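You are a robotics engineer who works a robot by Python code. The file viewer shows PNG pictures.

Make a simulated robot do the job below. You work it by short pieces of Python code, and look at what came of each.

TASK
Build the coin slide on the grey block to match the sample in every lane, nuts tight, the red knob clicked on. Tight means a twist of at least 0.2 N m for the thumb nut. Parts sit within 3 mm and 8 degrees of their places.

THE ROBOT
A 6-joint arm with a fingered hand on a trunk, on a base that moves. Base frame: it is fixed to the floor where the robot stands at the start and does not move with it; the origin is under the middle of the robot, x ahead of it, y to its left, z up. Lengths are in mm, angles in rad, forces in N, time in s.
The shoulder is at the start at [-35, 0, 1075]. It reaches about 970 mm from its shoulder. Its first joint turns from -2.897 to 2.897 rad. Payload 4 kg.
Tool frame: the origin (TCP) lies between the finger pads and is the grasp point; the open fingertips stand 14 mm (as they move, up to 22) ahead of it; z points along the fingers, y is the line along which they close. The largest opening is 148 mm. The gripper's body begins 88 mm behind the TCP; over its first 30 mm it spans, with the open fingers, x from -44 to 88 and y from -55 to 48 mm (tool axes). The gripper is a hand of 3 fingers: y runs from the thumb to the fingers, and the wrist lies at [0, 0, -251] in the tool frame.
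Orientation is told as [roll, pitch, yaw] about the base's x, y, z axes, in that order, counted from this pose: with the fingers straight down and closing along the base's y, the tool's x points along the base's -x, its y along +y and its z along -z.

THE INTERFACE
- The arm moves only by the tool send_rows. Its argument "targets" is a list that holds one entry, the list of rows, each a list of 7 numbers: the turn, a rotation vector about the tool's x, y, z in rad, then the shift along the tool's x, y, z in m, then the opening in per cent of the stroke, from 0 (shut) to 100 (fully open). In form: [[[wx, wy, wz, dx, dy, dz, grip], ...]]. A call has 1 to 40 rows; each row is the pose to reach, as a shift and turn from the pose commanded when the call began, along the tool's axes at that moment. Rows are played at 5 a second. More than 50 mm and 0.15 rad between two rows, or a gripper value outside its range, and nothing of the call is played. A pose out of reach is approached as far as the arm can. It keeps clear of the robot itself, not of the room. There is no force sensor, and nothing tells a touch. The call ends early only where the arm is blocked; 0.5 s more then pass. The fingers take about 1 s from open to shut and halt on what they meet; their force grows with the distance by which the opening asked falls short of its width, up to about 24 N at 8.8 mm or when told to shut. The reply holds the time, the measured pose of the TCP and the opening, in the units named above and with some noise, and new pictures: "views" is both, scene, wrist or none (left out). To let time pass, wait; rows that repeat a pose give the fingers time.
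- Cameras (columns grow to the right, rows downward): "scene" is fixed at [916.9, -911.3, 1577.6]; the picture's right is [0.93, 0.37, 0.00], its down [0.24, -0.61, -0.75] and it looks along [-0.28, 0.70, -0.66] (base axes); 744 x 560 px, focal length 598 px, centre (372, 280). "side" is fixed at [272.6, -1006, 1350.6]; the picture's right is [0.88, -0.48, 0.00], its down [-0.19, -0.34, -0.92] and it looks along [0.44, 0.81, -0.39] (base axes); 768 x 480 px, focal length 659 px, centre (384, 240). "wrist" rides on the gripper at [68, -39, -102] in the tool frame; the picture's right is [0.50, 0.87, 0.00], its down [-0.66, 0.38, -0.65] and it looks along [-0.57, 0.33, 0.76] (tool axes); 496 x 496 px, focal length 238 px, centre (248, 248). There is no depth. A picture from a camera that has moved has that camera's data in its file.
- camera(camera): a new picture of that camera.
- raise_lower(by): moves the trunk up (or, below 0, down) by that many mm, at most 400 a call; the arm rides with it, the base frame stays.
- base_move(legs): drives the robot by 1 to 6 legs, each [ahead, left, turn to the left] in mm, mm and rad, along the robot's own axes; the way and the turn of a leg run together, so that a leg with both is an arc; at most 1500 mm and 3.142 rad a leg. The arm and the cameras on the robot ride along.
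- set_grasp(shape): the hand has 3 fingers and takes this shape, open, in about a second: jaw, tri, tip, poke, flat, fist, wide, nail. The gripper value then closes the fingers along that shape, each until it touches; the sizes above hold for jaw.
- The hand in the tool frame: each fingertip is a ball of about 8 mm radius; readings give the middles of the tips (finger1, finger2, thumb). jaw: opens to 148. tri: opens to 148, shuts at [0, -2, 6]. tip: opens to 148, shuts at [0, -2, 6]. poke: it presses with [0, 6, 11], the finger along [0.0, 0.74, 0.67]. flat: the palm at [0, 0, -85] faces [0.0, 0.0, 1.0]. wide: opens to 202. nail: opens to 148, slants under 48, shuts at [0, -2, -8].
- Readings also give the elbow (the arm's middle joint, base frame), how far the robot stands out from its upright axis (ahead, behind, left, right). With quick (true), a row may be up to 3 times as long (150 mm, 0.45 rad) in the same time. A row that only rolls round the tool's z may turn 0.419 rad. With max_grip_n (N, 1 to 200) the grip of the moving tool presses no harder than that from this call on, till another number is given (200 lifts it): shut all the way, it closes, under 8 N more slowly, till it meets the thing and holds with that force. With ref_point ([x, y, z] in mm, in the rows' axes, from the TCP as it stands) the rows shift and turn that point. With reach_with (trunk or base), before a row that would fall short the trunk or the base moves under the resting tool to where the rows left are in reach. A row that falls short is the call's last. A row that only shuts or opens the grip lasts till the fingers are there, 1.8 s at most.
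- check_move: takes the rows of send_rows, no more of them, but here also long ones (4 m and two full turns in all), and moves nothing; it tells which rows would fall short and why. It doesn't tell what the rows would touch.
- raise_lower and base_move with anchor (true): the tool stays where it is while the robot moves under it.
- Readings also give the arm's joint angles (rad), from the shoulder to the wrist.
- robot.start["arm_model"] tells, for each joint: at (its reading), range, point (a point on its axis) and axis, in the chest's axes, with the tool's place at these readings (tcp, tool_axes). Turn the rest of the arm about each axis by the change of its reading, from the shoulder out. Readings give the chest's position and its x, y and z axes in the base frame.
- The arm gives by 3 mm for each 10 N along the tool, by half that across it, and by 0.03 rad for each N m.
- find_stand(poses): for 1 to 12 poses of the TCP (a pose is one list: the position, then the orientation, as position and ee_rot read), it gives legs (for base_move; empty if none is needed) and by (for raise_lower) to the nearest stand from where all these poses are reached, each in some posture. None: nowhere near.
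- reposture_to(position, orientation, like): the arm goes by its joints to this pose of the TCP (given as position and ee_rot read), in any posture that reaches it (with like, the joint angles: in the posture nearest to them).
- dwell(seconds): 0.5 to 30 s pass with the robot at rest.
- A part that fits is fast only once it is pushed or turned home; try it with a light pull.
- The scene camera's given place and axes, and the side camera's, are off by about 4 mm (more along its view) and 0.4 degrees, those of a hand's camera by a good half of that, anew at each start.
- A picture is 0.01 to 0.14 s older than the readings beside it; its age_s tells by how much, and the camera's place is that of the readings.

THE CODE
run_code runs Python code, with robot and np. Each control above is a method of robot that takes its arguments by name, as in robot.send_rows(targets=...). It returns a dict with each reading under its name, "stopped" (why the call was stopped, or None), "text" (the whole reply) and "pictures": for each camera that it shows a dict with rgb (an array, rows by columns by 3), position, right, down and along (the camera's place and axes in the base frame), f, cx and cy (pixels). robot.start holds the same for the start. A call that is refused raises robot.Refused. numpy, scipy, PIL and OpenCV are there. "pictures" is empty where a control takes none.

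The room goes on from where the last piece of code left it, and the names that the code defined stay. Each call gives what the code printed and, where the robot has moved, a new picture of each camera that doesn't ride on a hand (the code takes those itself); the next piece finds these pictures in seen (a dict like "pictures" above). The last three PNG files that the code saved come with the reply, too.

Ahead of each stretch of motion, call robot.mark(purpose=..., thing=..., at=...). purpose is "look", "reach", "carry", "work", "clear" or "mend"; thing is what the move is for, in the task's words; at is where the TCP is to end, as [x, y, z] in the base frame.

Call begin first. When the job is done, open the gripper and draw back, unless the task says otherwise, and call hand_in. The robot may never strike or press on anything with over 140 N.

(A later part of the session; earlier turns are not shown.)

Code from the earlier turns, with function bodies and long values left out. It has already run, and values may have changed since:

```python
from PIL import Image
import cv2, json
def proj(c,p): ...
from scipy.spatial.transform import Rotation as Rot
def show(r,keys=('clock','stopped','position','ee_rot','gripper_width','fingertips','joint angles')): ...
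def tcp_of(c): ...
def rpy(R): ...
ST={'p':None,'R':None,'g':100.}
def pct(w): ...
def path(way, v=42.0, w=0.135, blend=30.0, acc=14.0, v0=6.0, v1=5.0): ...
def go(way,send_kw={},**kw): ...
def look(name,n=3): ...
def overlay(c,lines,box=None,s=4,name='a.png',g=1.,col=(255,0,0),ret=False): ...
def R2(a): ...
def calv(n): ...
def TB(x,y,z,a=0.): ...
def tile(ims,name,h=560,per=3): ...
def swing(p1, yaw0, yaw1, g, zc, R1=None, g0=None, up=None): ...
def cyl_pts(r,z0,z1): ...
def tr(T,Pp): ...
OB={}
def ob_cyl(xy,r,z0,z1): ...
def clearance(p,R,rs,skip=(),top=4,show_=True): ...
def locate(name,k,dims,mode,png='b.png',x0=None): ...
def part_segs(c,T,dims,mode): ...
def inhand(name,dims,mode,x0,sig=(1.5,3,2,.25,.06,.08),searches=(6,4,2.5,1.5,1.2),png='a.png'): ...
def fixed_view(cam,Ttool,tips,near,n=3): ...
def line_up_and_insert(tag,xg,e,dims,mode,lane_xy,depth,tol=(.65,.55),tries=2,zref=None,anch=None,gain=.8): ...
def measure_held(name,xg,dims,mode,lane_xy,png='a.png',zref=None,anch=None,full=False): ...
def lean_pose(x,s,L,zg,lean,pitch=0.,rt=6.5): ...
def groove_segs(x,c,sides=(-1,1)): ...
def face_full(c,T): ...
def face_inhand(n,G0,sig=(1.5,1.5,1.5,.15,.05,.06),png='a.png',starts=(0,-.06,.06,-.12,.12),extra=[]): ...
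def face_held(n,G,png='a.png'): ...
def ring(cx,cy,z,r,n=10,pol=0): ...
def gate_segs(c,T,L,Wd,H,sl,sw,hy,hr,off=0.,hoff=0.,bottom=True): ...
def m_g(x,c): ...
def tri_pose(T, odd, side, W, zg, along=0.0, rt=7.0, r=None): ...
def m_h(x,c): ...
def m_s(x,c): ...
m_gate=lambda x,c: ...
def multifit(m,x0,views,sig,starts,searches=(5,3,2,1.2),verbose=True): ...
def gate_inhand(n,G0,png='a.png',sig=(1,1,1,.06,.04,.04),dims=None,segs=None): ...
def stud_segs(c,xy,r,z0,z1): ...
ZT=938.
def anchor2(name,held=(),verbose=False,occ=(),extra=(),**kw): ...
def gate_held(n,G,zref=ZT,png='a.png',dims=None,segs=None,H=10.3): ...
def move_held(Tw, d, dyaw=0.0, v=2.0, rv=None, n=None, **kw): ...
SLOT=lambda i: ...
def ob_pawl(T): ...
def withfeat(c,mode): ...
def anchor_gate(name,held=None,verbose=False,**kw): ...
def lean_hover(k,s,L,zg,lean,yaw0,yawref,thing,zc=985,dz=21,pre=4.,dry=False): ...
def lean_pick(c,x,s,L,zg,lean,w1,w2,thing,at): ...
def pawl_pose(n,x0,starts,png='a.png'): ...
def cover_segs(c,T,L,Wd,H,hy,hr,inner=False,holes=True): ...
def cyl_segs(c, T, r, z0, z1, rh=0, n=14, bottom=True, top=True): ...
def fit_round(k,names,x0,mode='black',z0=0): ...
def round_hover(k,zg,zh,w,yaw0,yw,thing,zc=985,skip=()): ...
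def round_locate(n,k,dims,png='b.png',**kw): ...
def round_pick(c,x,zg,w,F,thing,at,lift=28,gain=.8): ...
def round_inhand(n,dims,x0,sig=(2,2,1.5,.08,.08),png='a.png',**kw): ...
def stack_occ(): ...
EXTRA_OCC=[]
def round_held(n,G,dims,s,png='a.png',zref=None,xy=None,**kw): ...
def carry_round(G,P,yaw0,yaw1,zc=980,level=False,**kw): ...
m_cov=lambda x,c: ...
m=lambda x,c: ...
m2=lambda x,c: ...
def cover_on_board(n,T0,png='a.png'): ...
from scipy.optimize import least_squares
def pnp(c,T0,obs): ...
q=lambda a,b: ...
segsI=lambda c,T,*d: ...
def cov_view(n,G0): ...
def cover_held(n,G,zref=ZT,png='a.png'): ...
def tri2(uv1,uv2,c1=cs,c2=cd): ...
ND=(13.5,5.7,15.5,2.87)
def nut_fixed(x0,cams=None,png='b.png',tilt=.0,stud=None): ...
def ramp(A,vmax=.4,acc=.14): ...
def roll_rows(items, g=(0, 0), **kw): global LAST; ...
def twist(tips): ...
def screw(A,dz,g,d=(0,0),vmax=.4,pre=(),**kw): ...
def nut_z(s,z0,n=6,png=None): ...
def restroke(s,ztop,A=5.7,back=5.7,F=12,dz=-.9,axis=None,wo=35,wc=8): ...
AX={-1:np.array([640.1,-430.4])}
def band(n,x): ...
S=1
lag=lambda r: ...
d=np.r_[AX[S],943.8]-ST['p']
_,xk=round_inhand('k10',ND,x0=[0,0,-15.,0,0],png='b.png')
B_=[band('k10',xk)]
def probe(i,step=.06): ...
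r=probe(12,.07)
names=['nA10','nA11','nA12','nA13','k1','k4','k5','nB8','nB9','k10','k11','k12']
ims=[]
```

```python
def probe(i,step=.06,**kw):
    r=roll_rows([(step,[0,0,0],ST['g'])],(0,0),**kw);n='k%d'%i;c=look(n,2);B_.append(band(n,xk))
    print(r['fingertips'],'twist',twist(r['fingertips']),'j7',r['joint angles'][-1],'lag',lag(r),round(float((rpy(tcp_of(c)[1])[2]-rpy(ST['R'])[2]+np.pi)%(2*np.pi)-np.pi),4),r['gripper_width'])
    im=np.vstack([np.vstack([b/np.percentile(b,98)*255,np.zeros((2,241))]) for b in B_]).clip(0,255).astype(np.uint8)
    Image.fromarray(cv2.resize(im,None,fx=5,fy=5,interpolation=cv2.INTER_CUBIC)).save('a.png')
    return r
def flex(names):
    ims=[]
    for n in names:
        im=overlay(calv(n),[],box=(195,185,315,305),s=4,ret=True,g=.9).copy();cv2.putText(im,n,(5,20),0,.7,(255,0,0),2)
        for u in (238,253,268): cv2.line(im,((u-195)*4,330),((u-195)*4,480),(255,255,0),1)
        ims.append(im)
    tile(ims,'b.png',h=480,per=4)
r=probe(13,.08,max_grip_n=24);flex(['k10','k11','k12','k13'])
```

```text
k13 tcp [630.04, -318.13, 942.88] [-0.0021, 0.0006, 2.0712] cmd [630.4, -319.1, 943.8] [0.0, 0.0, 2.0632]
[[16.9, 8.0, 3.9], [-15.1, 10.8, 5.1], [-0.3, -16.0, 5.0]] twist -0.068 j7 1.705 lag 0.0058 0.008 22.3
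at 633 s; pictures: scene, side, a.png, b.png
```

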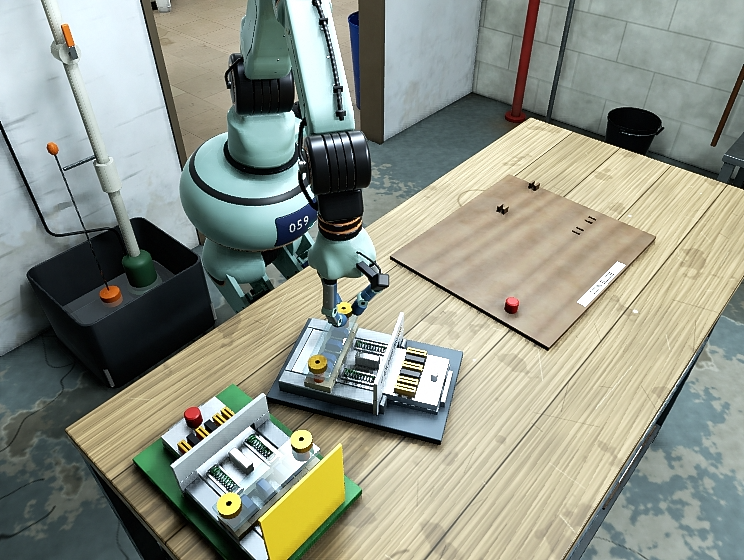

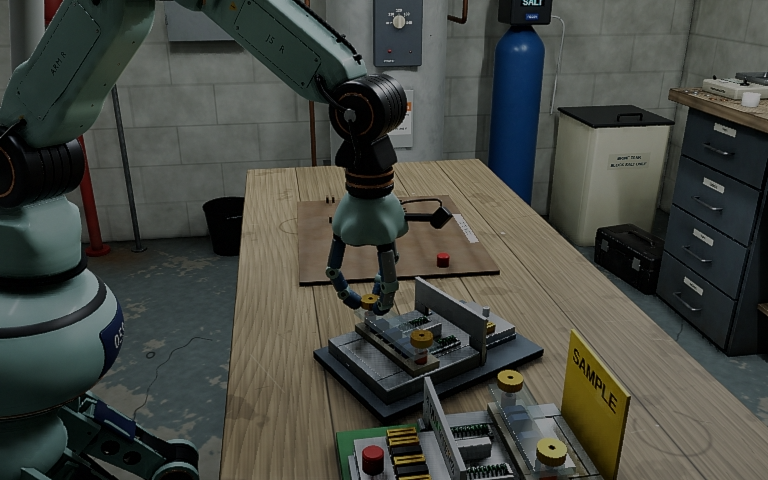

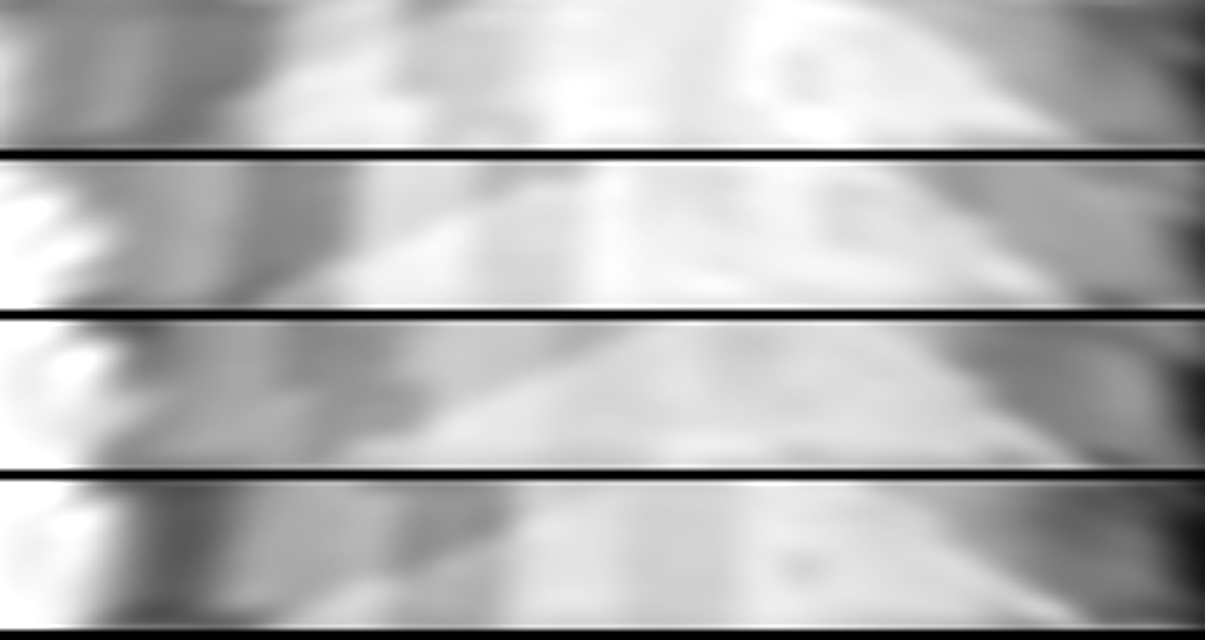

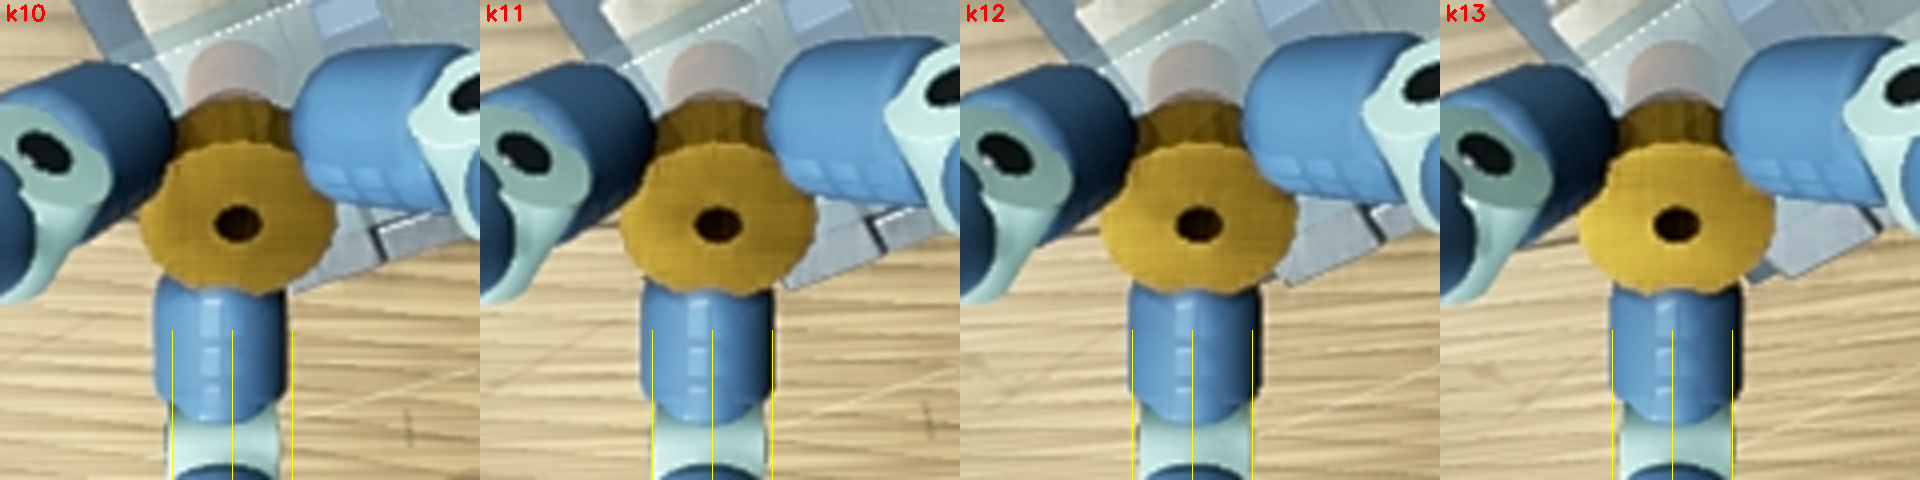

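```python
def cam_motion(n0,n1,verbose=True):
    c0,c1=calv(n0),calv(n1);g=lambda c:cv2.GaussianBlur((c['rgbf'] if 'rgbf' in c else c['rgb']).astype(np.float32).mean(-1),(0,0),.8)
    nz=lambda a:np.clip(128+40*(a-cv2.GaussianBlur(a,(0,0),6))/(np.sqrt(cv2.GaussianBlur((a-cv2.GaussianBlur(a,(0,0),6))**2,(0,0),10))+3),0,255).astype(np.uint8)
    a,b=nz(g(c0)),nz(g(c1));m=np.ones(a.shape,np.uint8)
    m[185:,:]=0;m[335:425,125:215]=1;m[335:425,295:385]=1;m[:8]=0;m[:,:8]=0;m[:,-8:]=0;m[170:200,140:380]=0
    p=cv2.goodFeaturesToTrack(a,500,.02,6,mask=m);q,st,_=cv2.calcOpticalFlowPyrLK(a,b,p,None,winSize=(17,17),maxLevel=2,criteria=(3,50,.001))
    p=p[st[:,0]==1,0]+.5;q=q[st[:,0]==1,0]+.5;P=[]
    for u,v in p:
        d=c0['along']+c0['right']*(u-c0['cx'])/c0['f']+c0['down']*(v-c0['cy'])/c0['f'];o=c0['position']
        X=o+d*((895-o[2])/d[2]) if d[2]<-.05 else o+d*2000;x=tr(np.linalg.inv(TB(0,0,0)),[X])[0]
        if not(-60<x[0]<175 and abs(x[1])<68): X=o+d*((861-o[2])/d[2]) if d[2]<-.25 else o+d*2000
        P.append(X)
    P=np.array(P);t0=tcp_of(c0)[0]
    f=lambda x:(proj(c0,Rot.from_rotvec(-x[3:]).apply(P-t0-x[:3])+t0)-q).ravel()
    s=least_squares(f,np.zeros(6),loss='cauchy',f_scale=.15,x_scale=[1,1,1,.005,.005,.005]);r_=f(s.x);sd=np.sqrt(np.diag(np.linalg.inv(s.jac.T@s.jac)))*1.48*np.median(abs(r_))
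    if verbose: print(n0,'->',n1,'shift',s.x[:3].round(2).tolist(),'turn',s.x[3:].round(4).tolist(),'sd',sd[3:].round(4).tolist(),len(p),np.median(abs(r_)).round(2))
    return s.x
look('k14',5)
robot.mark(purpose='clear',thing='thumb nut',at=ST['p'].round(1).tolist())
r=roll_rows([(0,[0,0,0],pct(38))],(0,0));show(r);print('lag',lag(r))
look('k15',5)
for a_,b_ in (('k13','k14'),('k14','k15'),('k10','k11'),('k11','k12'),('k12','k13'),('k0','k1'),('k4','k5'),('nB10','k10')): cam_motion(a_,b_)
```

```text
k14 tcp [630.04, -318.13, 942.88] [-0.0021, 0.0006, 2.0712] cmd [630.4, -319.1, 943.8] [0.0, 0.0, 2.0632]
{'clock': 634.0, 'stopped': None, 'position': [630.1, -319.5, 944.6], 'ee_rot': [-0.003, 0.002, 2.064], 'gripper_width': 39.3, 'fingertips': [[24.9, 13.7, 3.9], [-23.2, 14.0, 5.4], [-0.2, -26.9, 5.4]], 'joint angles': [0.586, 0.466, 0.0, 1.566, 0.115, 0.969, 1.709]}
lag 0.0008
k15 tcp [629.21, -318.21, 944.3] [-0.0018, 0.0005, 2.0664] cmd [630.4, -319.1, 943.8] [0.0, 0.0, 2.0632]
k13 -> k14 shift [-0.0, -0.0, 0.0] turn [0.0, -0.0, 0.0] sd [0.0, 0.0, 0.0] 419 0.0
k14 -> k15 shift [-1.08, -0.18, 1.08] turn [-0.0018, -0.0012, -0.0057] sd [0.0005, 0.0006, 0.0003] 409 0.27
k10 -> k11 shift [-1.09, -3.12, -0.29] turn [0.0185, 0.0073, -0.0024] sd [0.0296, 0.0183, 0.0153] 391 5.31
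k11 -> k12 shift [0.08, -0.34, 0.49] turn [-0.003, -0.0009, -0.0733] sd [0.0083, 0.0047, 0.003] 427 1.54
k12 -> k13 shift [-1.32, -2.54, 0.12] turn [-0.0003, 0.001, -0.006] sd [0.0338, 0.0303, 0.0213] 368 5.98
k0 -> k1 shift [-2.16, 0.45, 2.4] turn [0.0047, -0.0079, -0.0016] sd [0.0318, 0.0246, 0.0155] 199 3.22
k4 -> k5 shift [-0.96, -1.65, -0.52] turn [0.0054, -0.0061, -0.0019] sd [0.022, 0.0248, 0.0125] 240 5.62
nB10 -> k10 shift [-2.61, -0.83, -1.37] turn [0.0013, 0.0026, -0.0008] sd [0.0006, 0.0004, 0.0002] 399 0.25
at 634 s; pictures: scene, side
```

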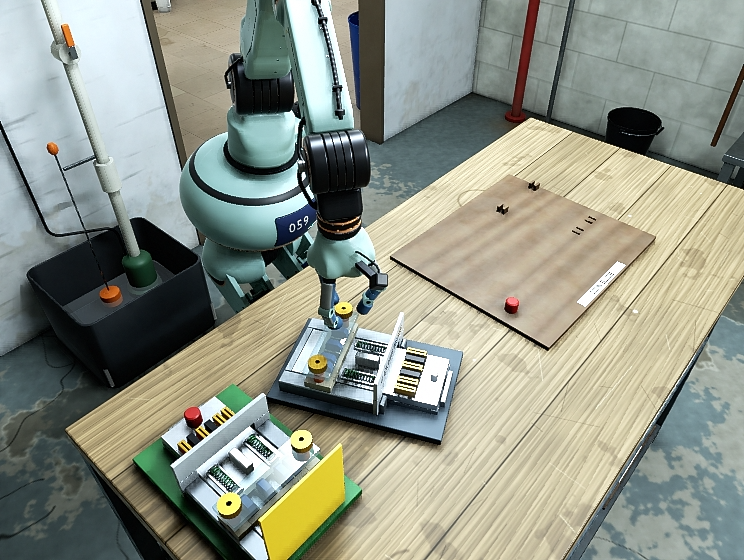

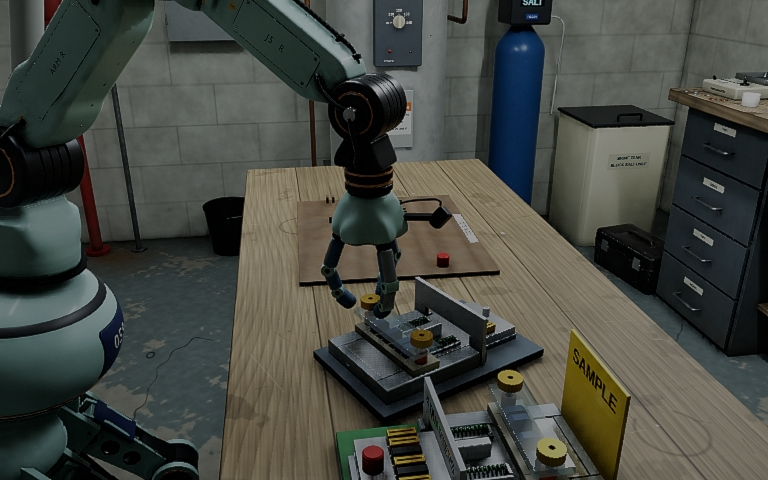

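```python
robot.mark(purpose='work',thing='thumb nut',at=np.r_[AX[S],945.].round(1).tolist())
d=np.r_[AX[S]+[-.4,0],945.0]-ST['p']
r=roll_rows([(0,d,pct(38)),(0,d,0.),(0,d,0.)],(0,0),max_grip_n=200);show(r);print('lag gripped',lag(r),twist(r['fingertips']))
look('k16',3);_,xk=round_inhand('k16',ND,x0=[0,0,-15.5,0,0],png=None);B_=[band('k16',xk)]
def slow_turn(i,steps):
    r=roll_rows([(t,[0,0,0],ST['g']) for t in np.cumsum(steps)],(0,0));n='k%d'%i;c=look(n,3);B_.append(band(n,xk))
    print(r['fingertips'],'twist',twist(r['fingertips']),'j7',r['joint angles'][-1],'lag',lag(r),round(float((rpy(tcp_of(c)[1])[2]-rpy(ST['R'])[2]+np.pi)%(2*np.pi)-np.pi),4),r['gripper_width'])
    im=np.vstack([np.vstack([b/np.percentile(b,98)*255,np.zeros((2,241))]) for b in B_]).clip(0,255).astype(np.uint8)
    Image.fromarray(cv2.resize(im,None,fx=5,fy=5,interpolation=cv2.INTER_CUBIC)).save('a.png');return r
if abs(twist(r['fingertips']))<.15:
    r=slow_turn(17,[.03,.035,.025,.012,.006]);flex(['k16','k17'])
else: flex(['k16'])
```

```text
{'clock': 635.6, 'stopped': None, 'position': [630.5, -319.1, 944.1], 'ee_rot': [-0.003, 0.002, 2.064], 'gripper_width': 22.0, 'fingertips': [[15.9, 10.0, 4.6], [-15.9, 8.9, 4.9], [-0.3, -17.4, 5.7]], 'joint angles': [0.586, 0.466, 0.0, 1.569, 0.117, 0.967, 1.709]}
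lag gripped 0.0008 0.012
k16 tcp [629.57, -317.79, 943.86] [-0.0023, 0.0007, 2.0662] cmd [630.0, -319.1, 945.0] [0.0, 0.0, 2.0632]
fit [-0.389, 1.304, -15.279, 0.005, 0.009] sd [0.595, 0.411, 0.853, 0.03, 0.027] 71 57 0.32
tips [[-15.5, 8.7, 10.5], [16.3, 7.6, 10.5], [0.7, -18.7, 9.7]]
k17 tcp [629.35, -317.48, 944.58] [-0.0012, 0.0011, 1.9574] cmd [630.0, -319.1, 945.0] [0.0, 0.0, 1.9552]
[[17.6, 7.8, 5.1], [-14.5, 9.3, 5.2], [0.1, -16.7, 5.1]] twist -0.052 j7 1.819 lag 0.0038 0.0022 21.9
at 637 s; pictures: scene, side, a.png, b.png
```

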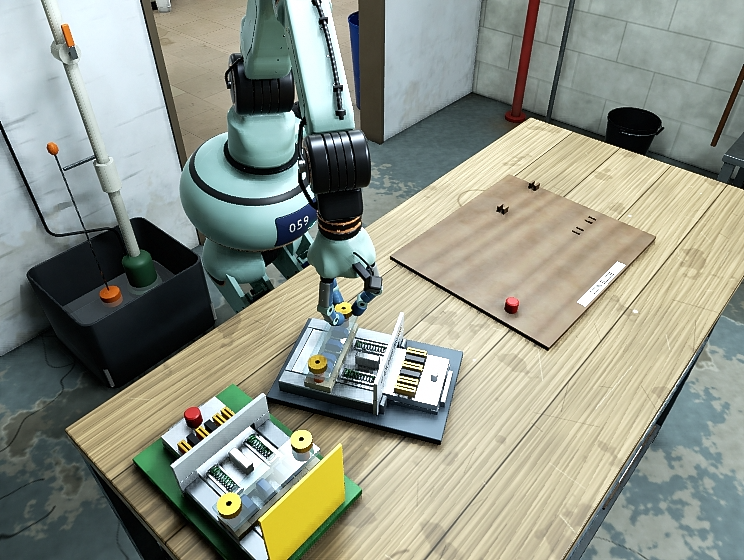

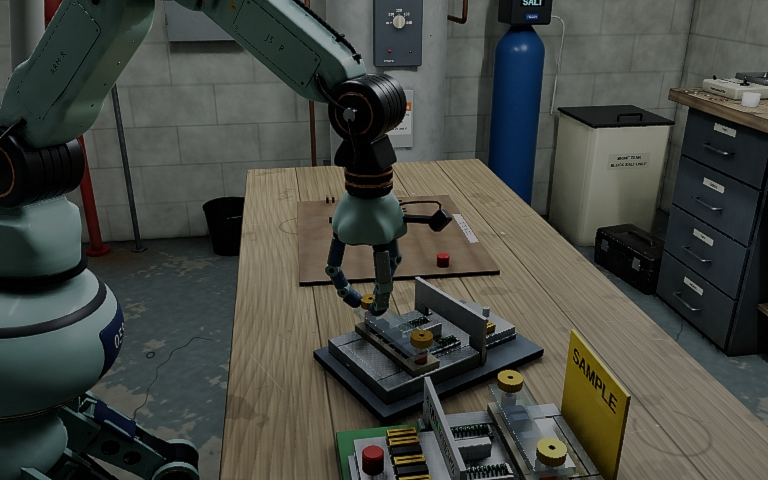

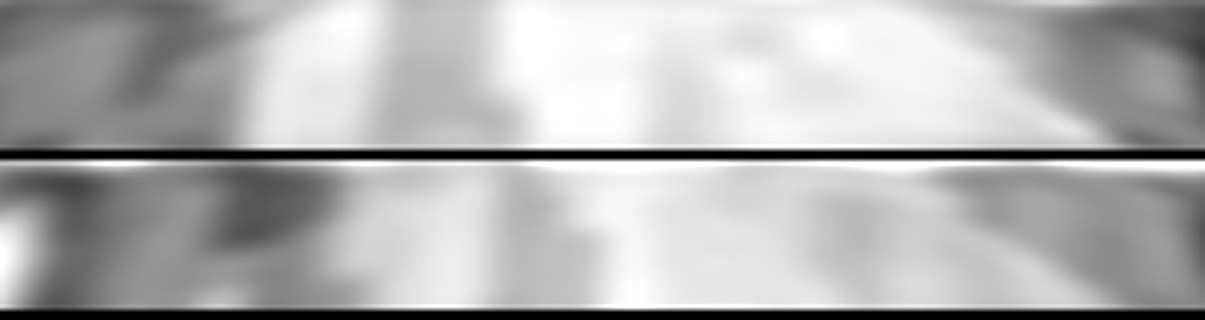

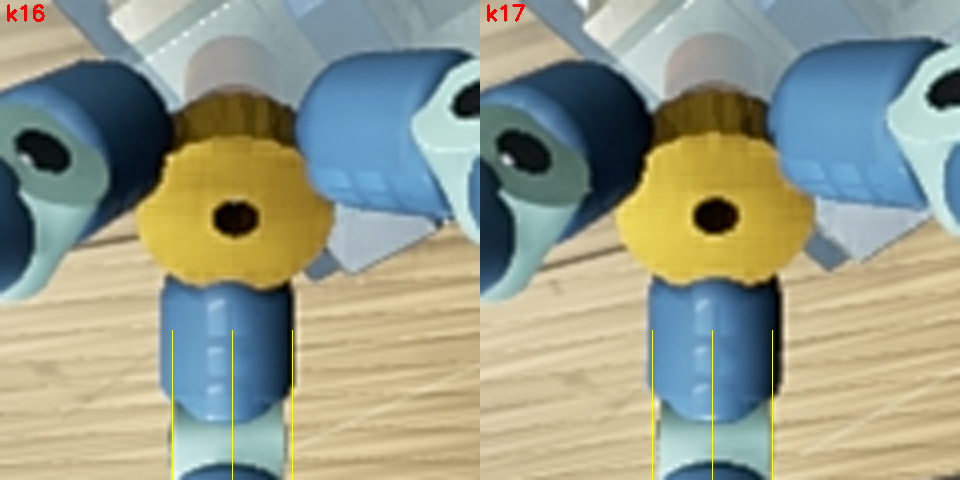

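```python
r=slow_turn(18,[.18]);flex(['k16','k17','k18'])
```

```text
k18 tcp [628.98, -316.45, 942.98] [-0.0045, 0.0007, 1.7827] cmd [630.0, -319.1, 945.0] [0.0, 0.0, 1.7752]
[[18.9, 6.3, 4.9], [-13.0, 10.7, 4.2], [0.3, -16.5, 6.9]] twist -0.122 j7 1.99 lag 0.0088 0.0075 21.8
at 638 s; pictures: scene, side, a.png, b.png
```

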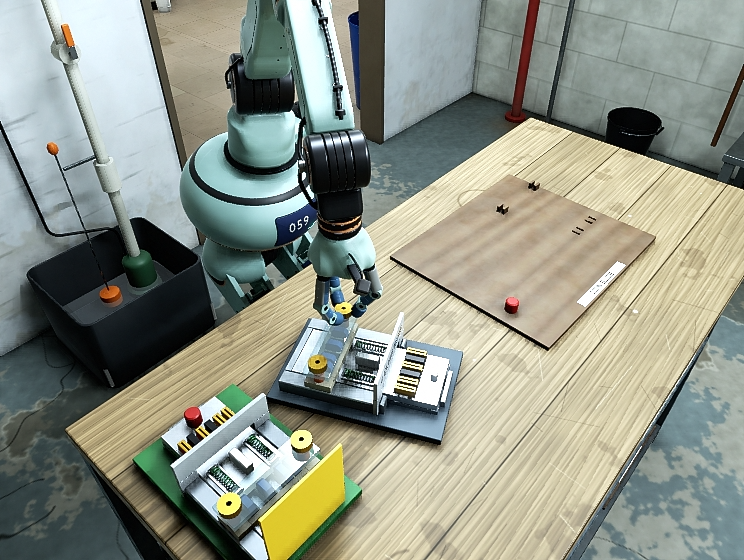

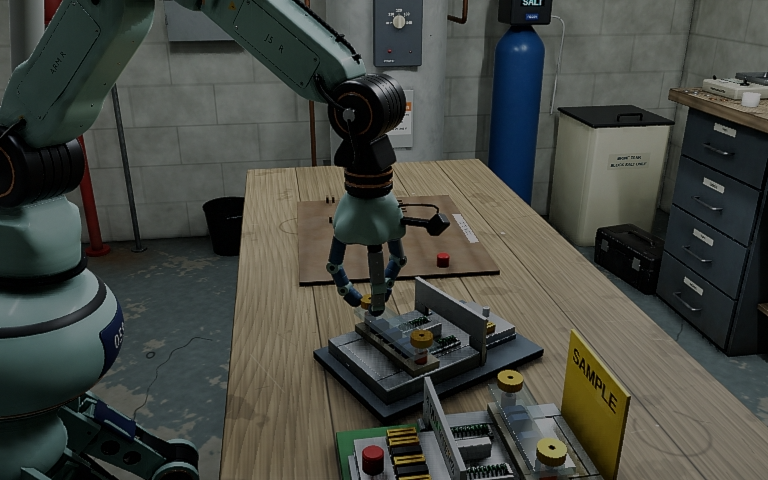

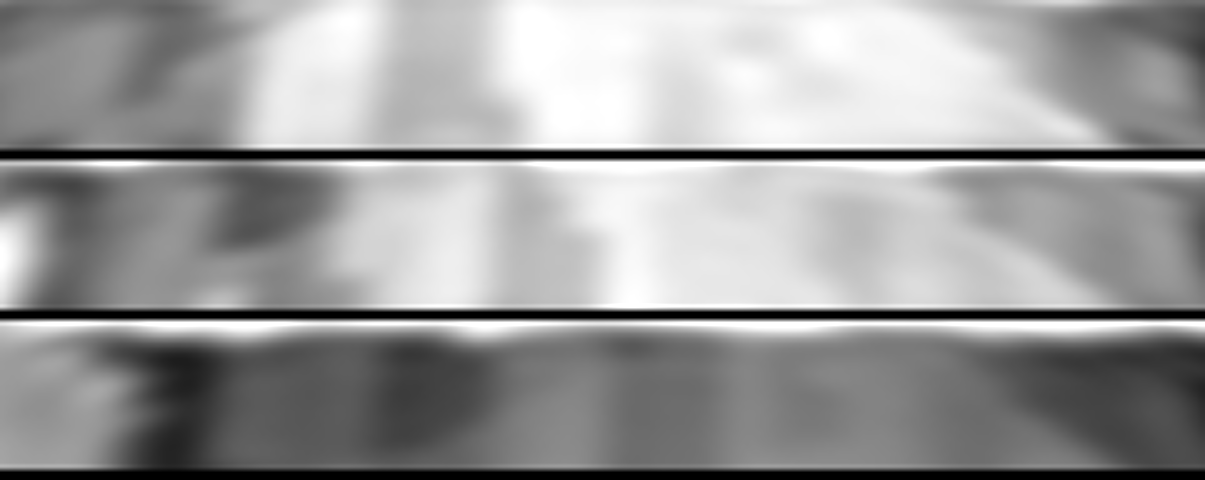

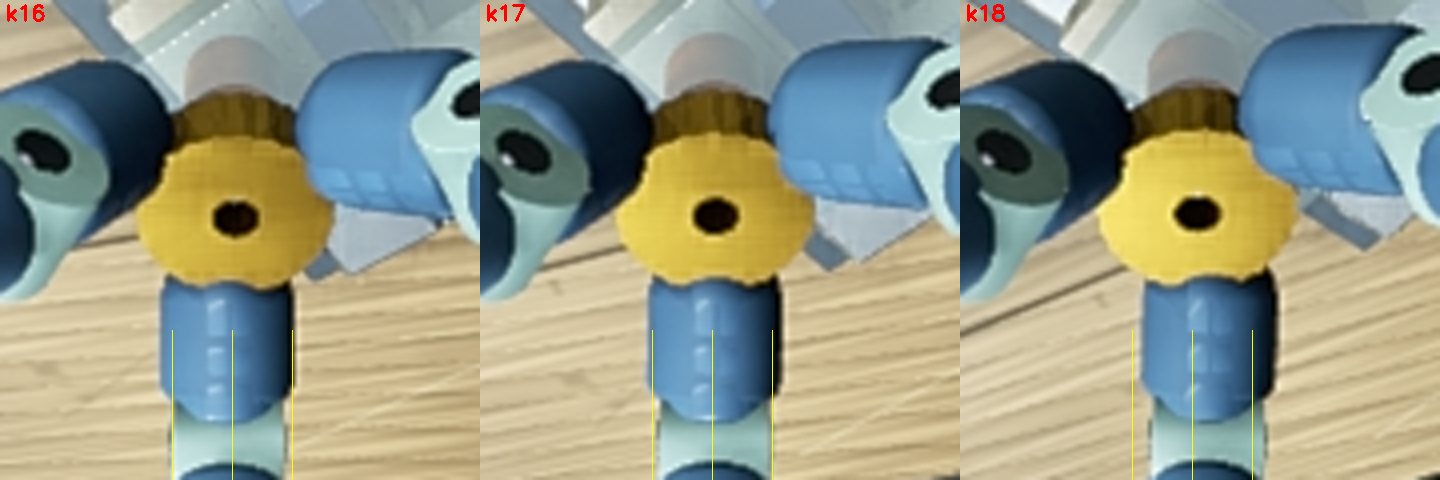

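```python
r=slow_turn(19,[.14]);flex(['k16','k17','k18','k19'])
```

```text
k19 tcp [628.91, -316.97, 943.54] [0.0022, -0.0008, 1.6459] cmd [630.0, -319.1, 945.0] [0.0, 0.0, 1.6352]
[[18.9, 6.3, 4.9], [-13.0, 10.7, 4.2], [0.3, -16.5, 6.9]] twist -0.122 j7 2.135 lag 0.0088 0.0107 21.8
at 638 s; pictures: scene, side, a.png, b.png
```

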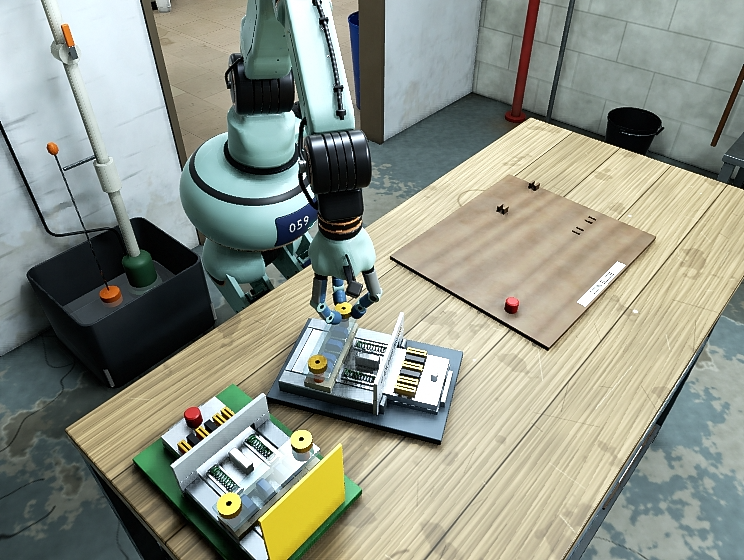

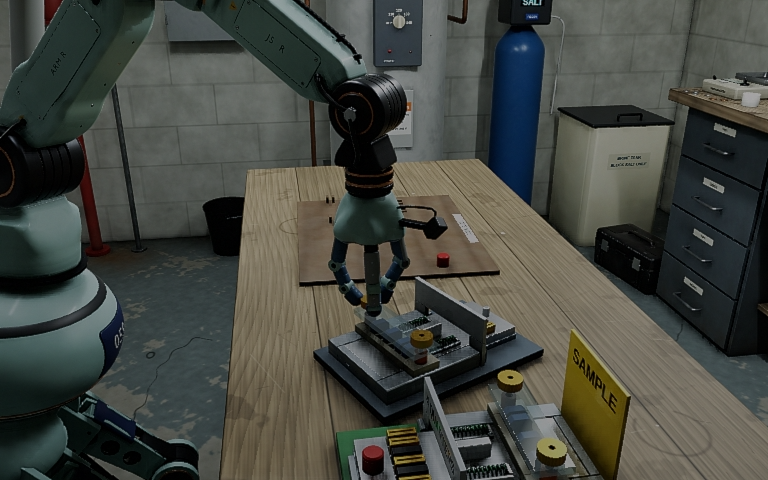

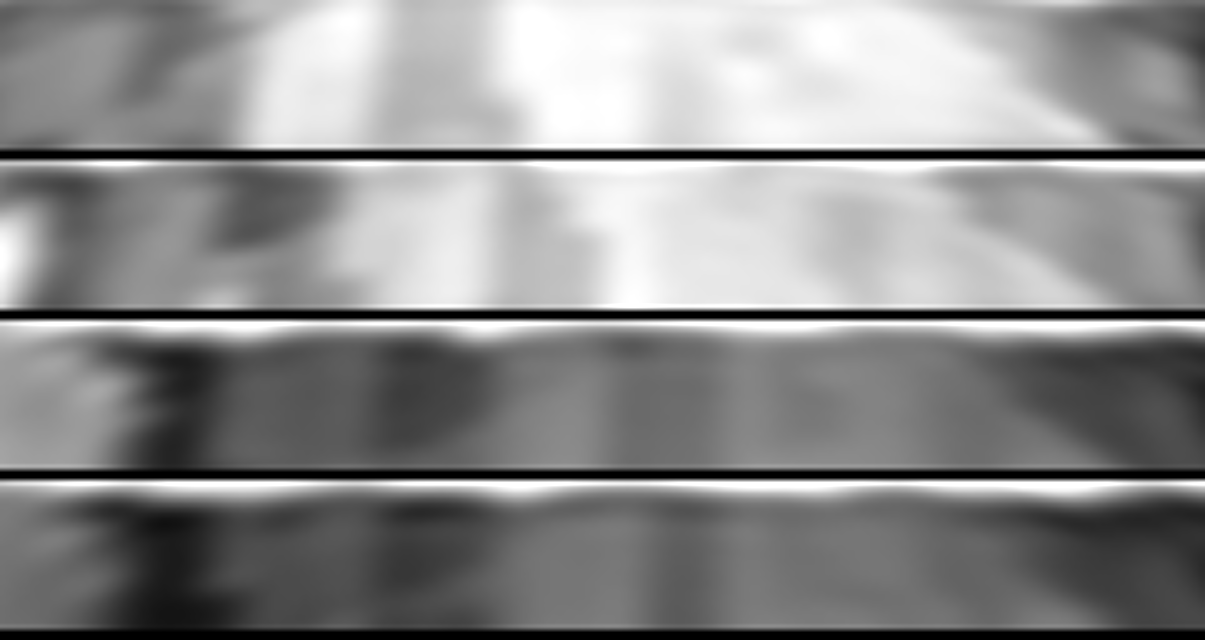

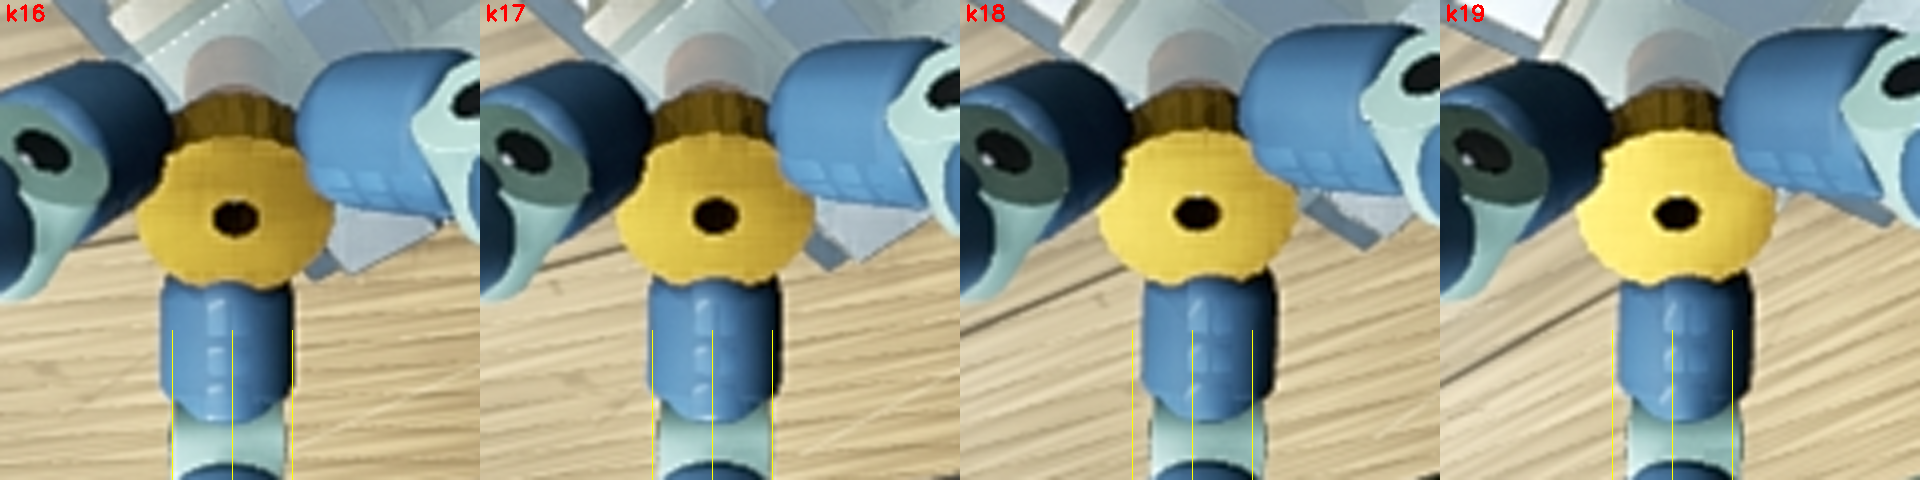

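```python
r=slow_turn(20,[.16]);flex(['k17','k18','k19','k20'])
```

```text
k20 tcp [630.49, -318.25, 942.77] [-0.001, -0.0016, 1.4884] cmd [630.0, -319.1, 945.0] [0.0, 0.0, 1.4752]
[[17.1, 6.9, 5.7], [-14.4, 11.0, 4.0], [0.3, -16.5, 6.9]] twist -0.087 j7 2.286 lag 0.0138 0.0132 21.8
at 639 s; pictures: scene, side, a.png, b.png
```

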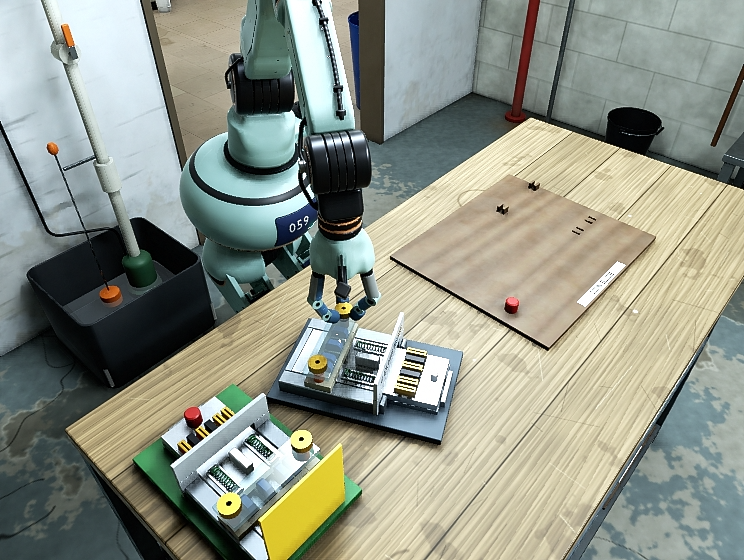

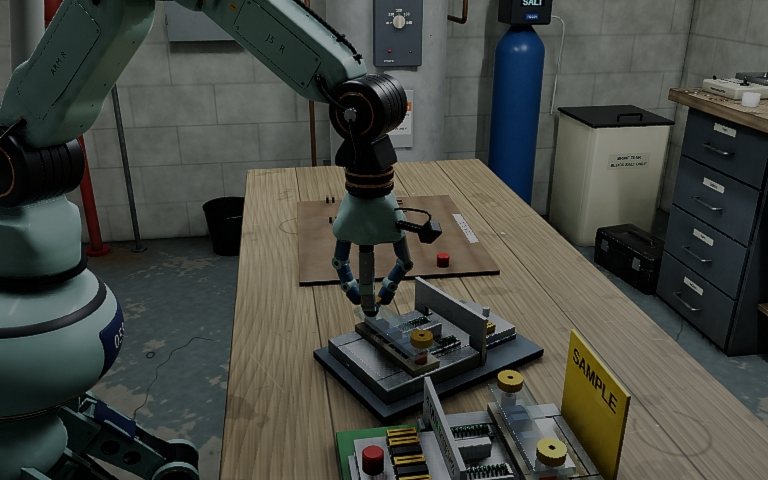

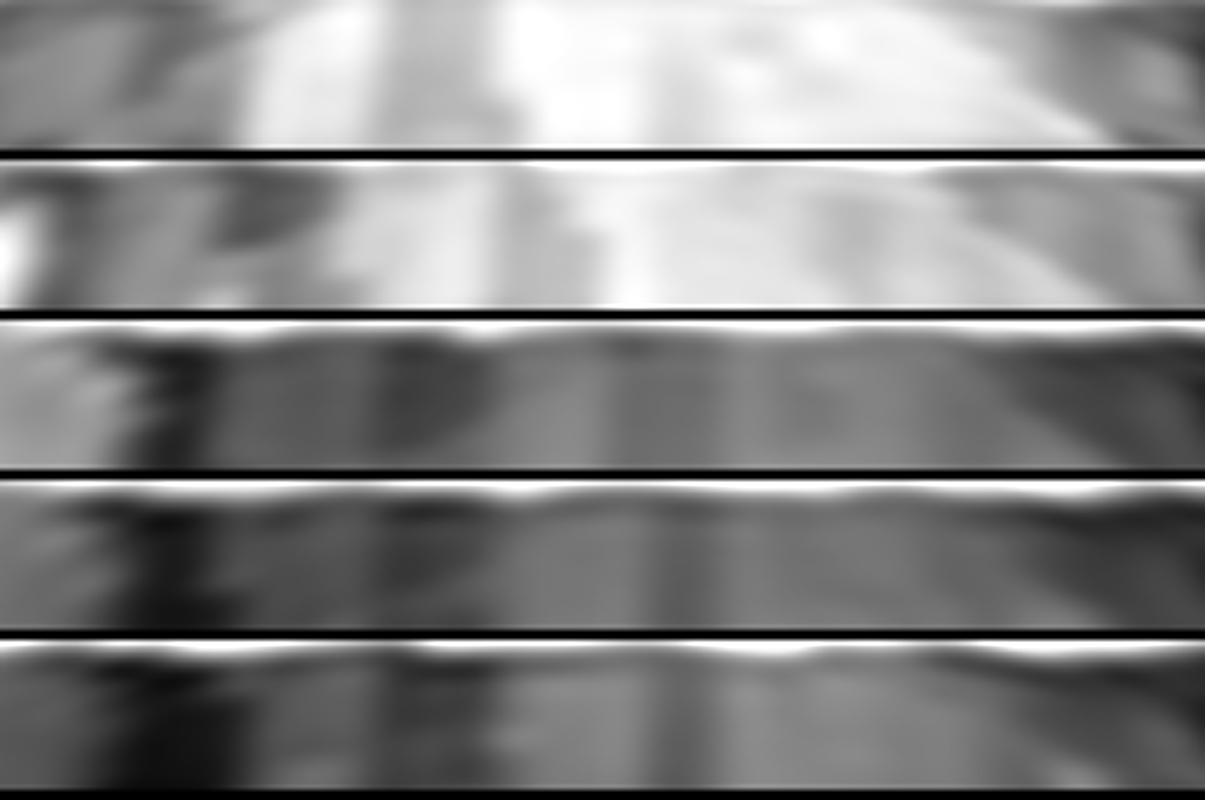

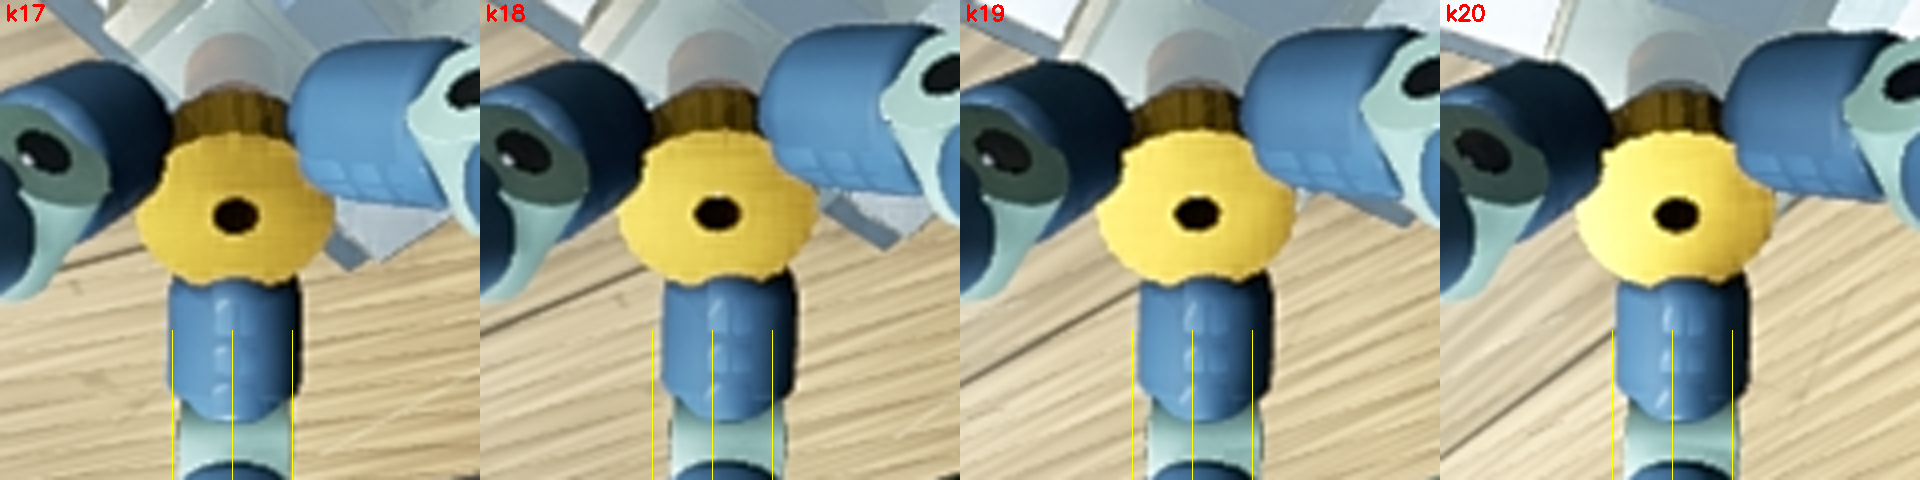

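```python
robot.mark(purpose='clear',thing='thumb nut',at=ST['p'].round(1).tolist())
r=roll_rows([(0,[0,0,0],pct(40))],(0,0));show(r);print('lag',lag(r))
look('k21',4);x=cam_motion('k20','k21');print('twist N m',-x[5]/.03)
```

```text
{'clock': 640.2, 'stopped': None, 'position': [629.8, -318.2, 945.3], 'ee_rot': [-0.001, -0.002, 1.474], 'gripper_width': 39.9, 'fingertips': [[23.8, 14.4, 6.3], [-22.6, 13.4, 5.8], [-0.1, -28.6, 6.0]], 'joint angles': [0.586, 0.466, 0.0, 1.566, 0.115, 0.974, 2.302]}
lag -0.0012
k21 tcp [628.39, -317.3, 945.1] [0.0005, -0.0027, 1.4724] cmd [630.0, -319.1, 945.0] [0.0, 0.0, 1.4752]
k20 -> k21 shift [-1.2, -0.5, 1.17] turn [0.0001, -0.0007, -0.0172] sd [0.0013, 0.0014, 0.0007] 355 0.51
twist N m 0.5738128693763719
at 640 s; pictures: scene, side
```

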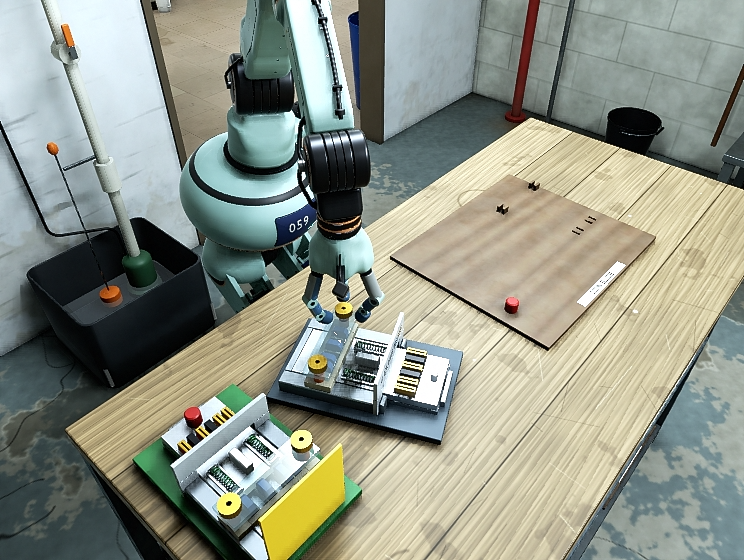

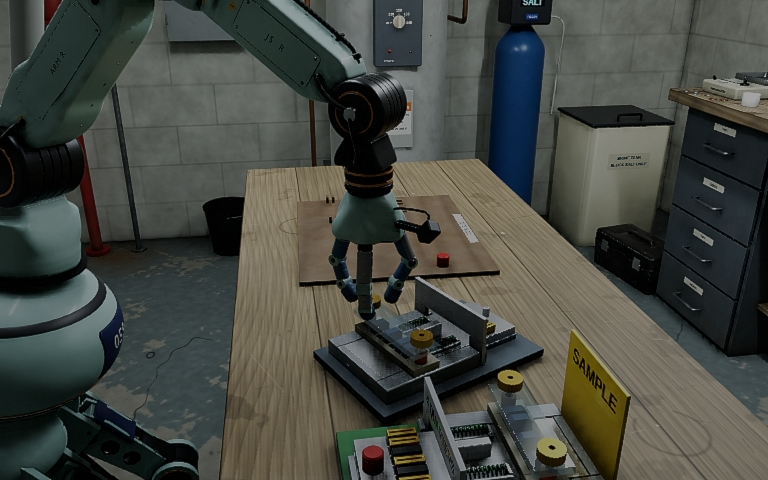

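```python
OB['nut1']=ob_cyl(TB(0,56,0)[:2,3],13.6,930,946);EXTRA_OCC.append(tr(TB(0,56,930),cyl_pts(15,0,17)))
S=-1;PS=TB(0,-56,ZT)[:3,3];y0=rpy(ST['R'])[2]-2*np.pi;pA=np.r_[AX[-1]+[-.3,0],945.]
way=swing(pA,y0,-4.05,pct(40),zc=971);kw=dict(v=26,blend=9,acc=10,v0=5,v1=3)
ps=path(way,**kw);print(len(ps),sorted(clearance(p,R,28.,skip=('slide','cover'),show_=False)[0] for p,R,g in ps)[:4])
robot.mark(purpose='reach',thing='thumb nut',at=pA.round(1).tolist())
r=go(way,send_kw=dict(views='none'),**kw);show(r)
robot.mark(purpose='work',thing='thumb nut',at=pA.round(1).tolist())
r=roll_rows([(0,[0,0,0],0.)],(0,0));show(r);print('lag gripped',lag(r),twist(r['fingertips']))
look('k22',3);_,xk=round_inhand('k22',ND,x0=[0,0,-15.5,0,0],png=None);B_=[band('k22',xk)]
r=slow_turn(23,[.1,.12]);flex(['k22','k23'])
```

```text
12 [(5.8, 'nut1', 'f2'), (6.0, 'nut-1', 'f2'), (6.0, 'nut-1', 'f2'), (6.0, 'nut-1', 'f2')]
{'clock': 643.0, 'stopped': None, 'position': [639.0, -430.0, 945.6], 'ee_rot': [0.0, -0.005, 2.23], 'gripper_width': 40.2, 'fingertips': [[23.8, 14.4, 6.3], [-23.3, 13.4, 6.3], [-0.1, -28.6, 6.0]], 'joint angles': [0.689, 0.738, 0.0, 1.075, 0.115, 1.203, 1.466]}
{'clock': 644.5, 'stopped': None, 'position': [640.0, -429.5, 944.7], 'ee_rot': [-0.002, -0.004, 2.232], 'gripper_width': 23.7, 'fingertips': [[17.0, 9.2, 5.6], [-15.1, 9.7, 4.8], [0.1, -18.1, 5.5]], 'joint angles': [0.689, 0.738, 0.0, 1.079, 0.115, 1.201, 1.463]}
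lag gripped -0.0012 -0.023
k22 tcp [638.9, -430.8, 944.34] [-0.0011, -0.0042, 2.2316] cmd [639.8, -430.4, 945.0] [0.0, 0.0, 2.2332]
fit [-0.534, 0.754, -16.127, 0.005, 0.017] sd [0.557, 0.393, 0.832, 0.029, 0.024] 69 55 0.23
tips [[-16.5, 8.4, 10.2], [15.6, 9.0, 11.5], [0.4, -18.9, 10.7]]
k23 tcp [638.56, -429.42, 943.71] [-0.0013, -0.0024, 2.0123] cmd [639.8, -430.4, 945.0] [0.0, 0.0, 2.0132]
[[16.8, 8.5, 5.2], [-13.3, 10.2, 4.9], [0.1, -18.1, 5.5]] twist -0.058 j7 1.682 lag -0.0022 -0.0009 23.5
at 645 s; pictures: scene, side, a.png, b.png
```

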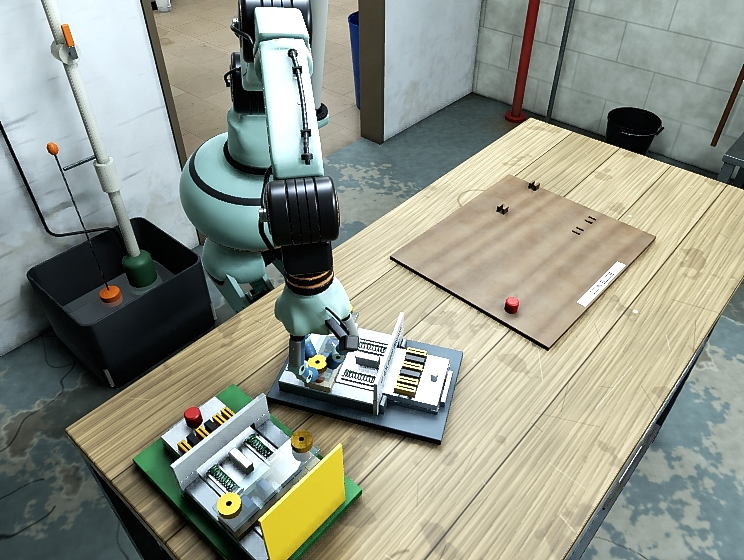

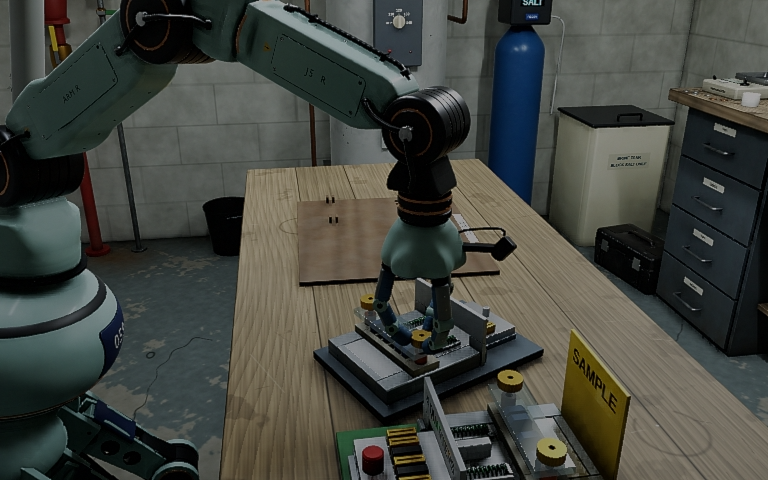

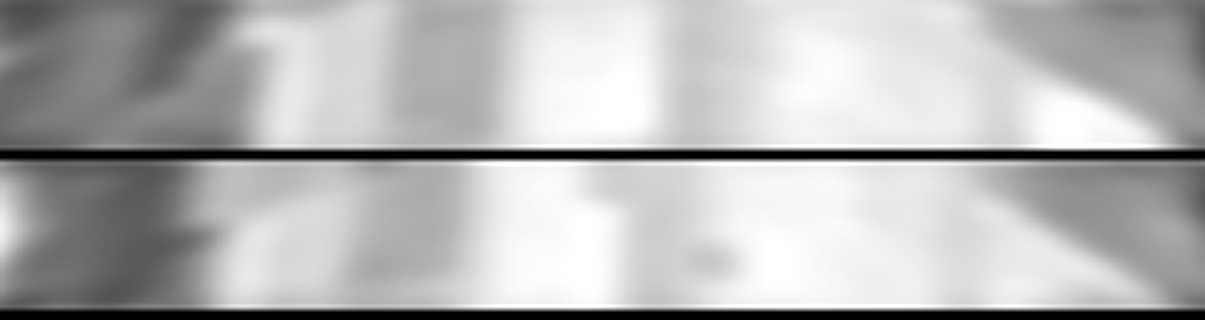

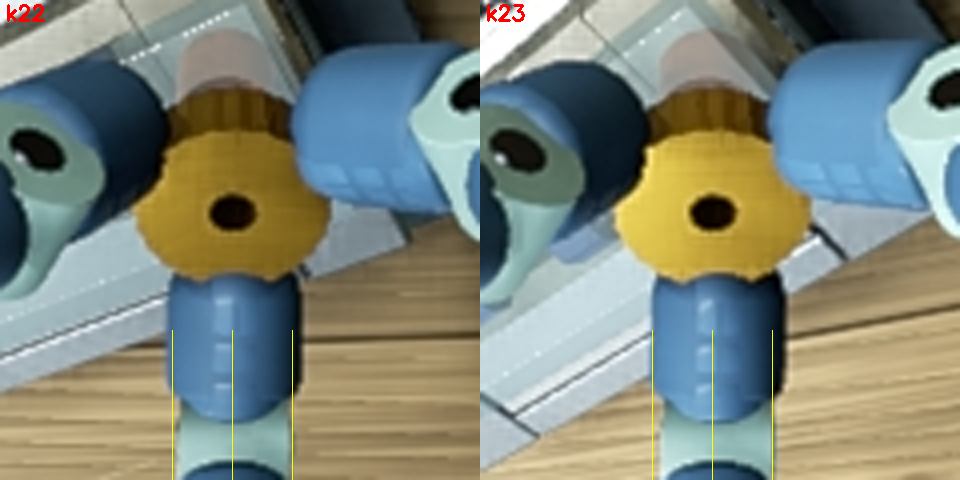

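```python
r=slow_turn(24,[.16])
if abs(twist(r['fingertips']))<.2 and lag(r)<.011: r=slow_turn(25,[.14]);flex(['k22','k23','k24','k25'])
else: flex(['k22','k23','k24'])
```

```text
k24 tcp [639.16, -430.43, 945.46] [-0.0022, -0.0036, 1.8586] cmd [639.8, -430.4, 945.0] [0.0, 0.0, 1.8532]
[[16.9, 7.0, 5.2], [-12.6, 12.3, 4.8], [0.9, -17.3, 5.9]] twist -0.111 j7 1.836 lag 0.0028 0.0055 23.8
k25 tcp [638.08, -430.07, 944.76] [0.0034, -0.0033, 1.7231] cmd [639.8, -430.4, 945.0] [0.0, 0.0, 1.7132]
[[18.0, 6.7, 5.9], [-12.6, 12.3, 4.8], [0.9, -17.3, 5.9]] twist -0.124 j7 1.976 lag 0.0098 0.0099 23.7
at 647 s; pictures: scene, side, a.png, b.png
```

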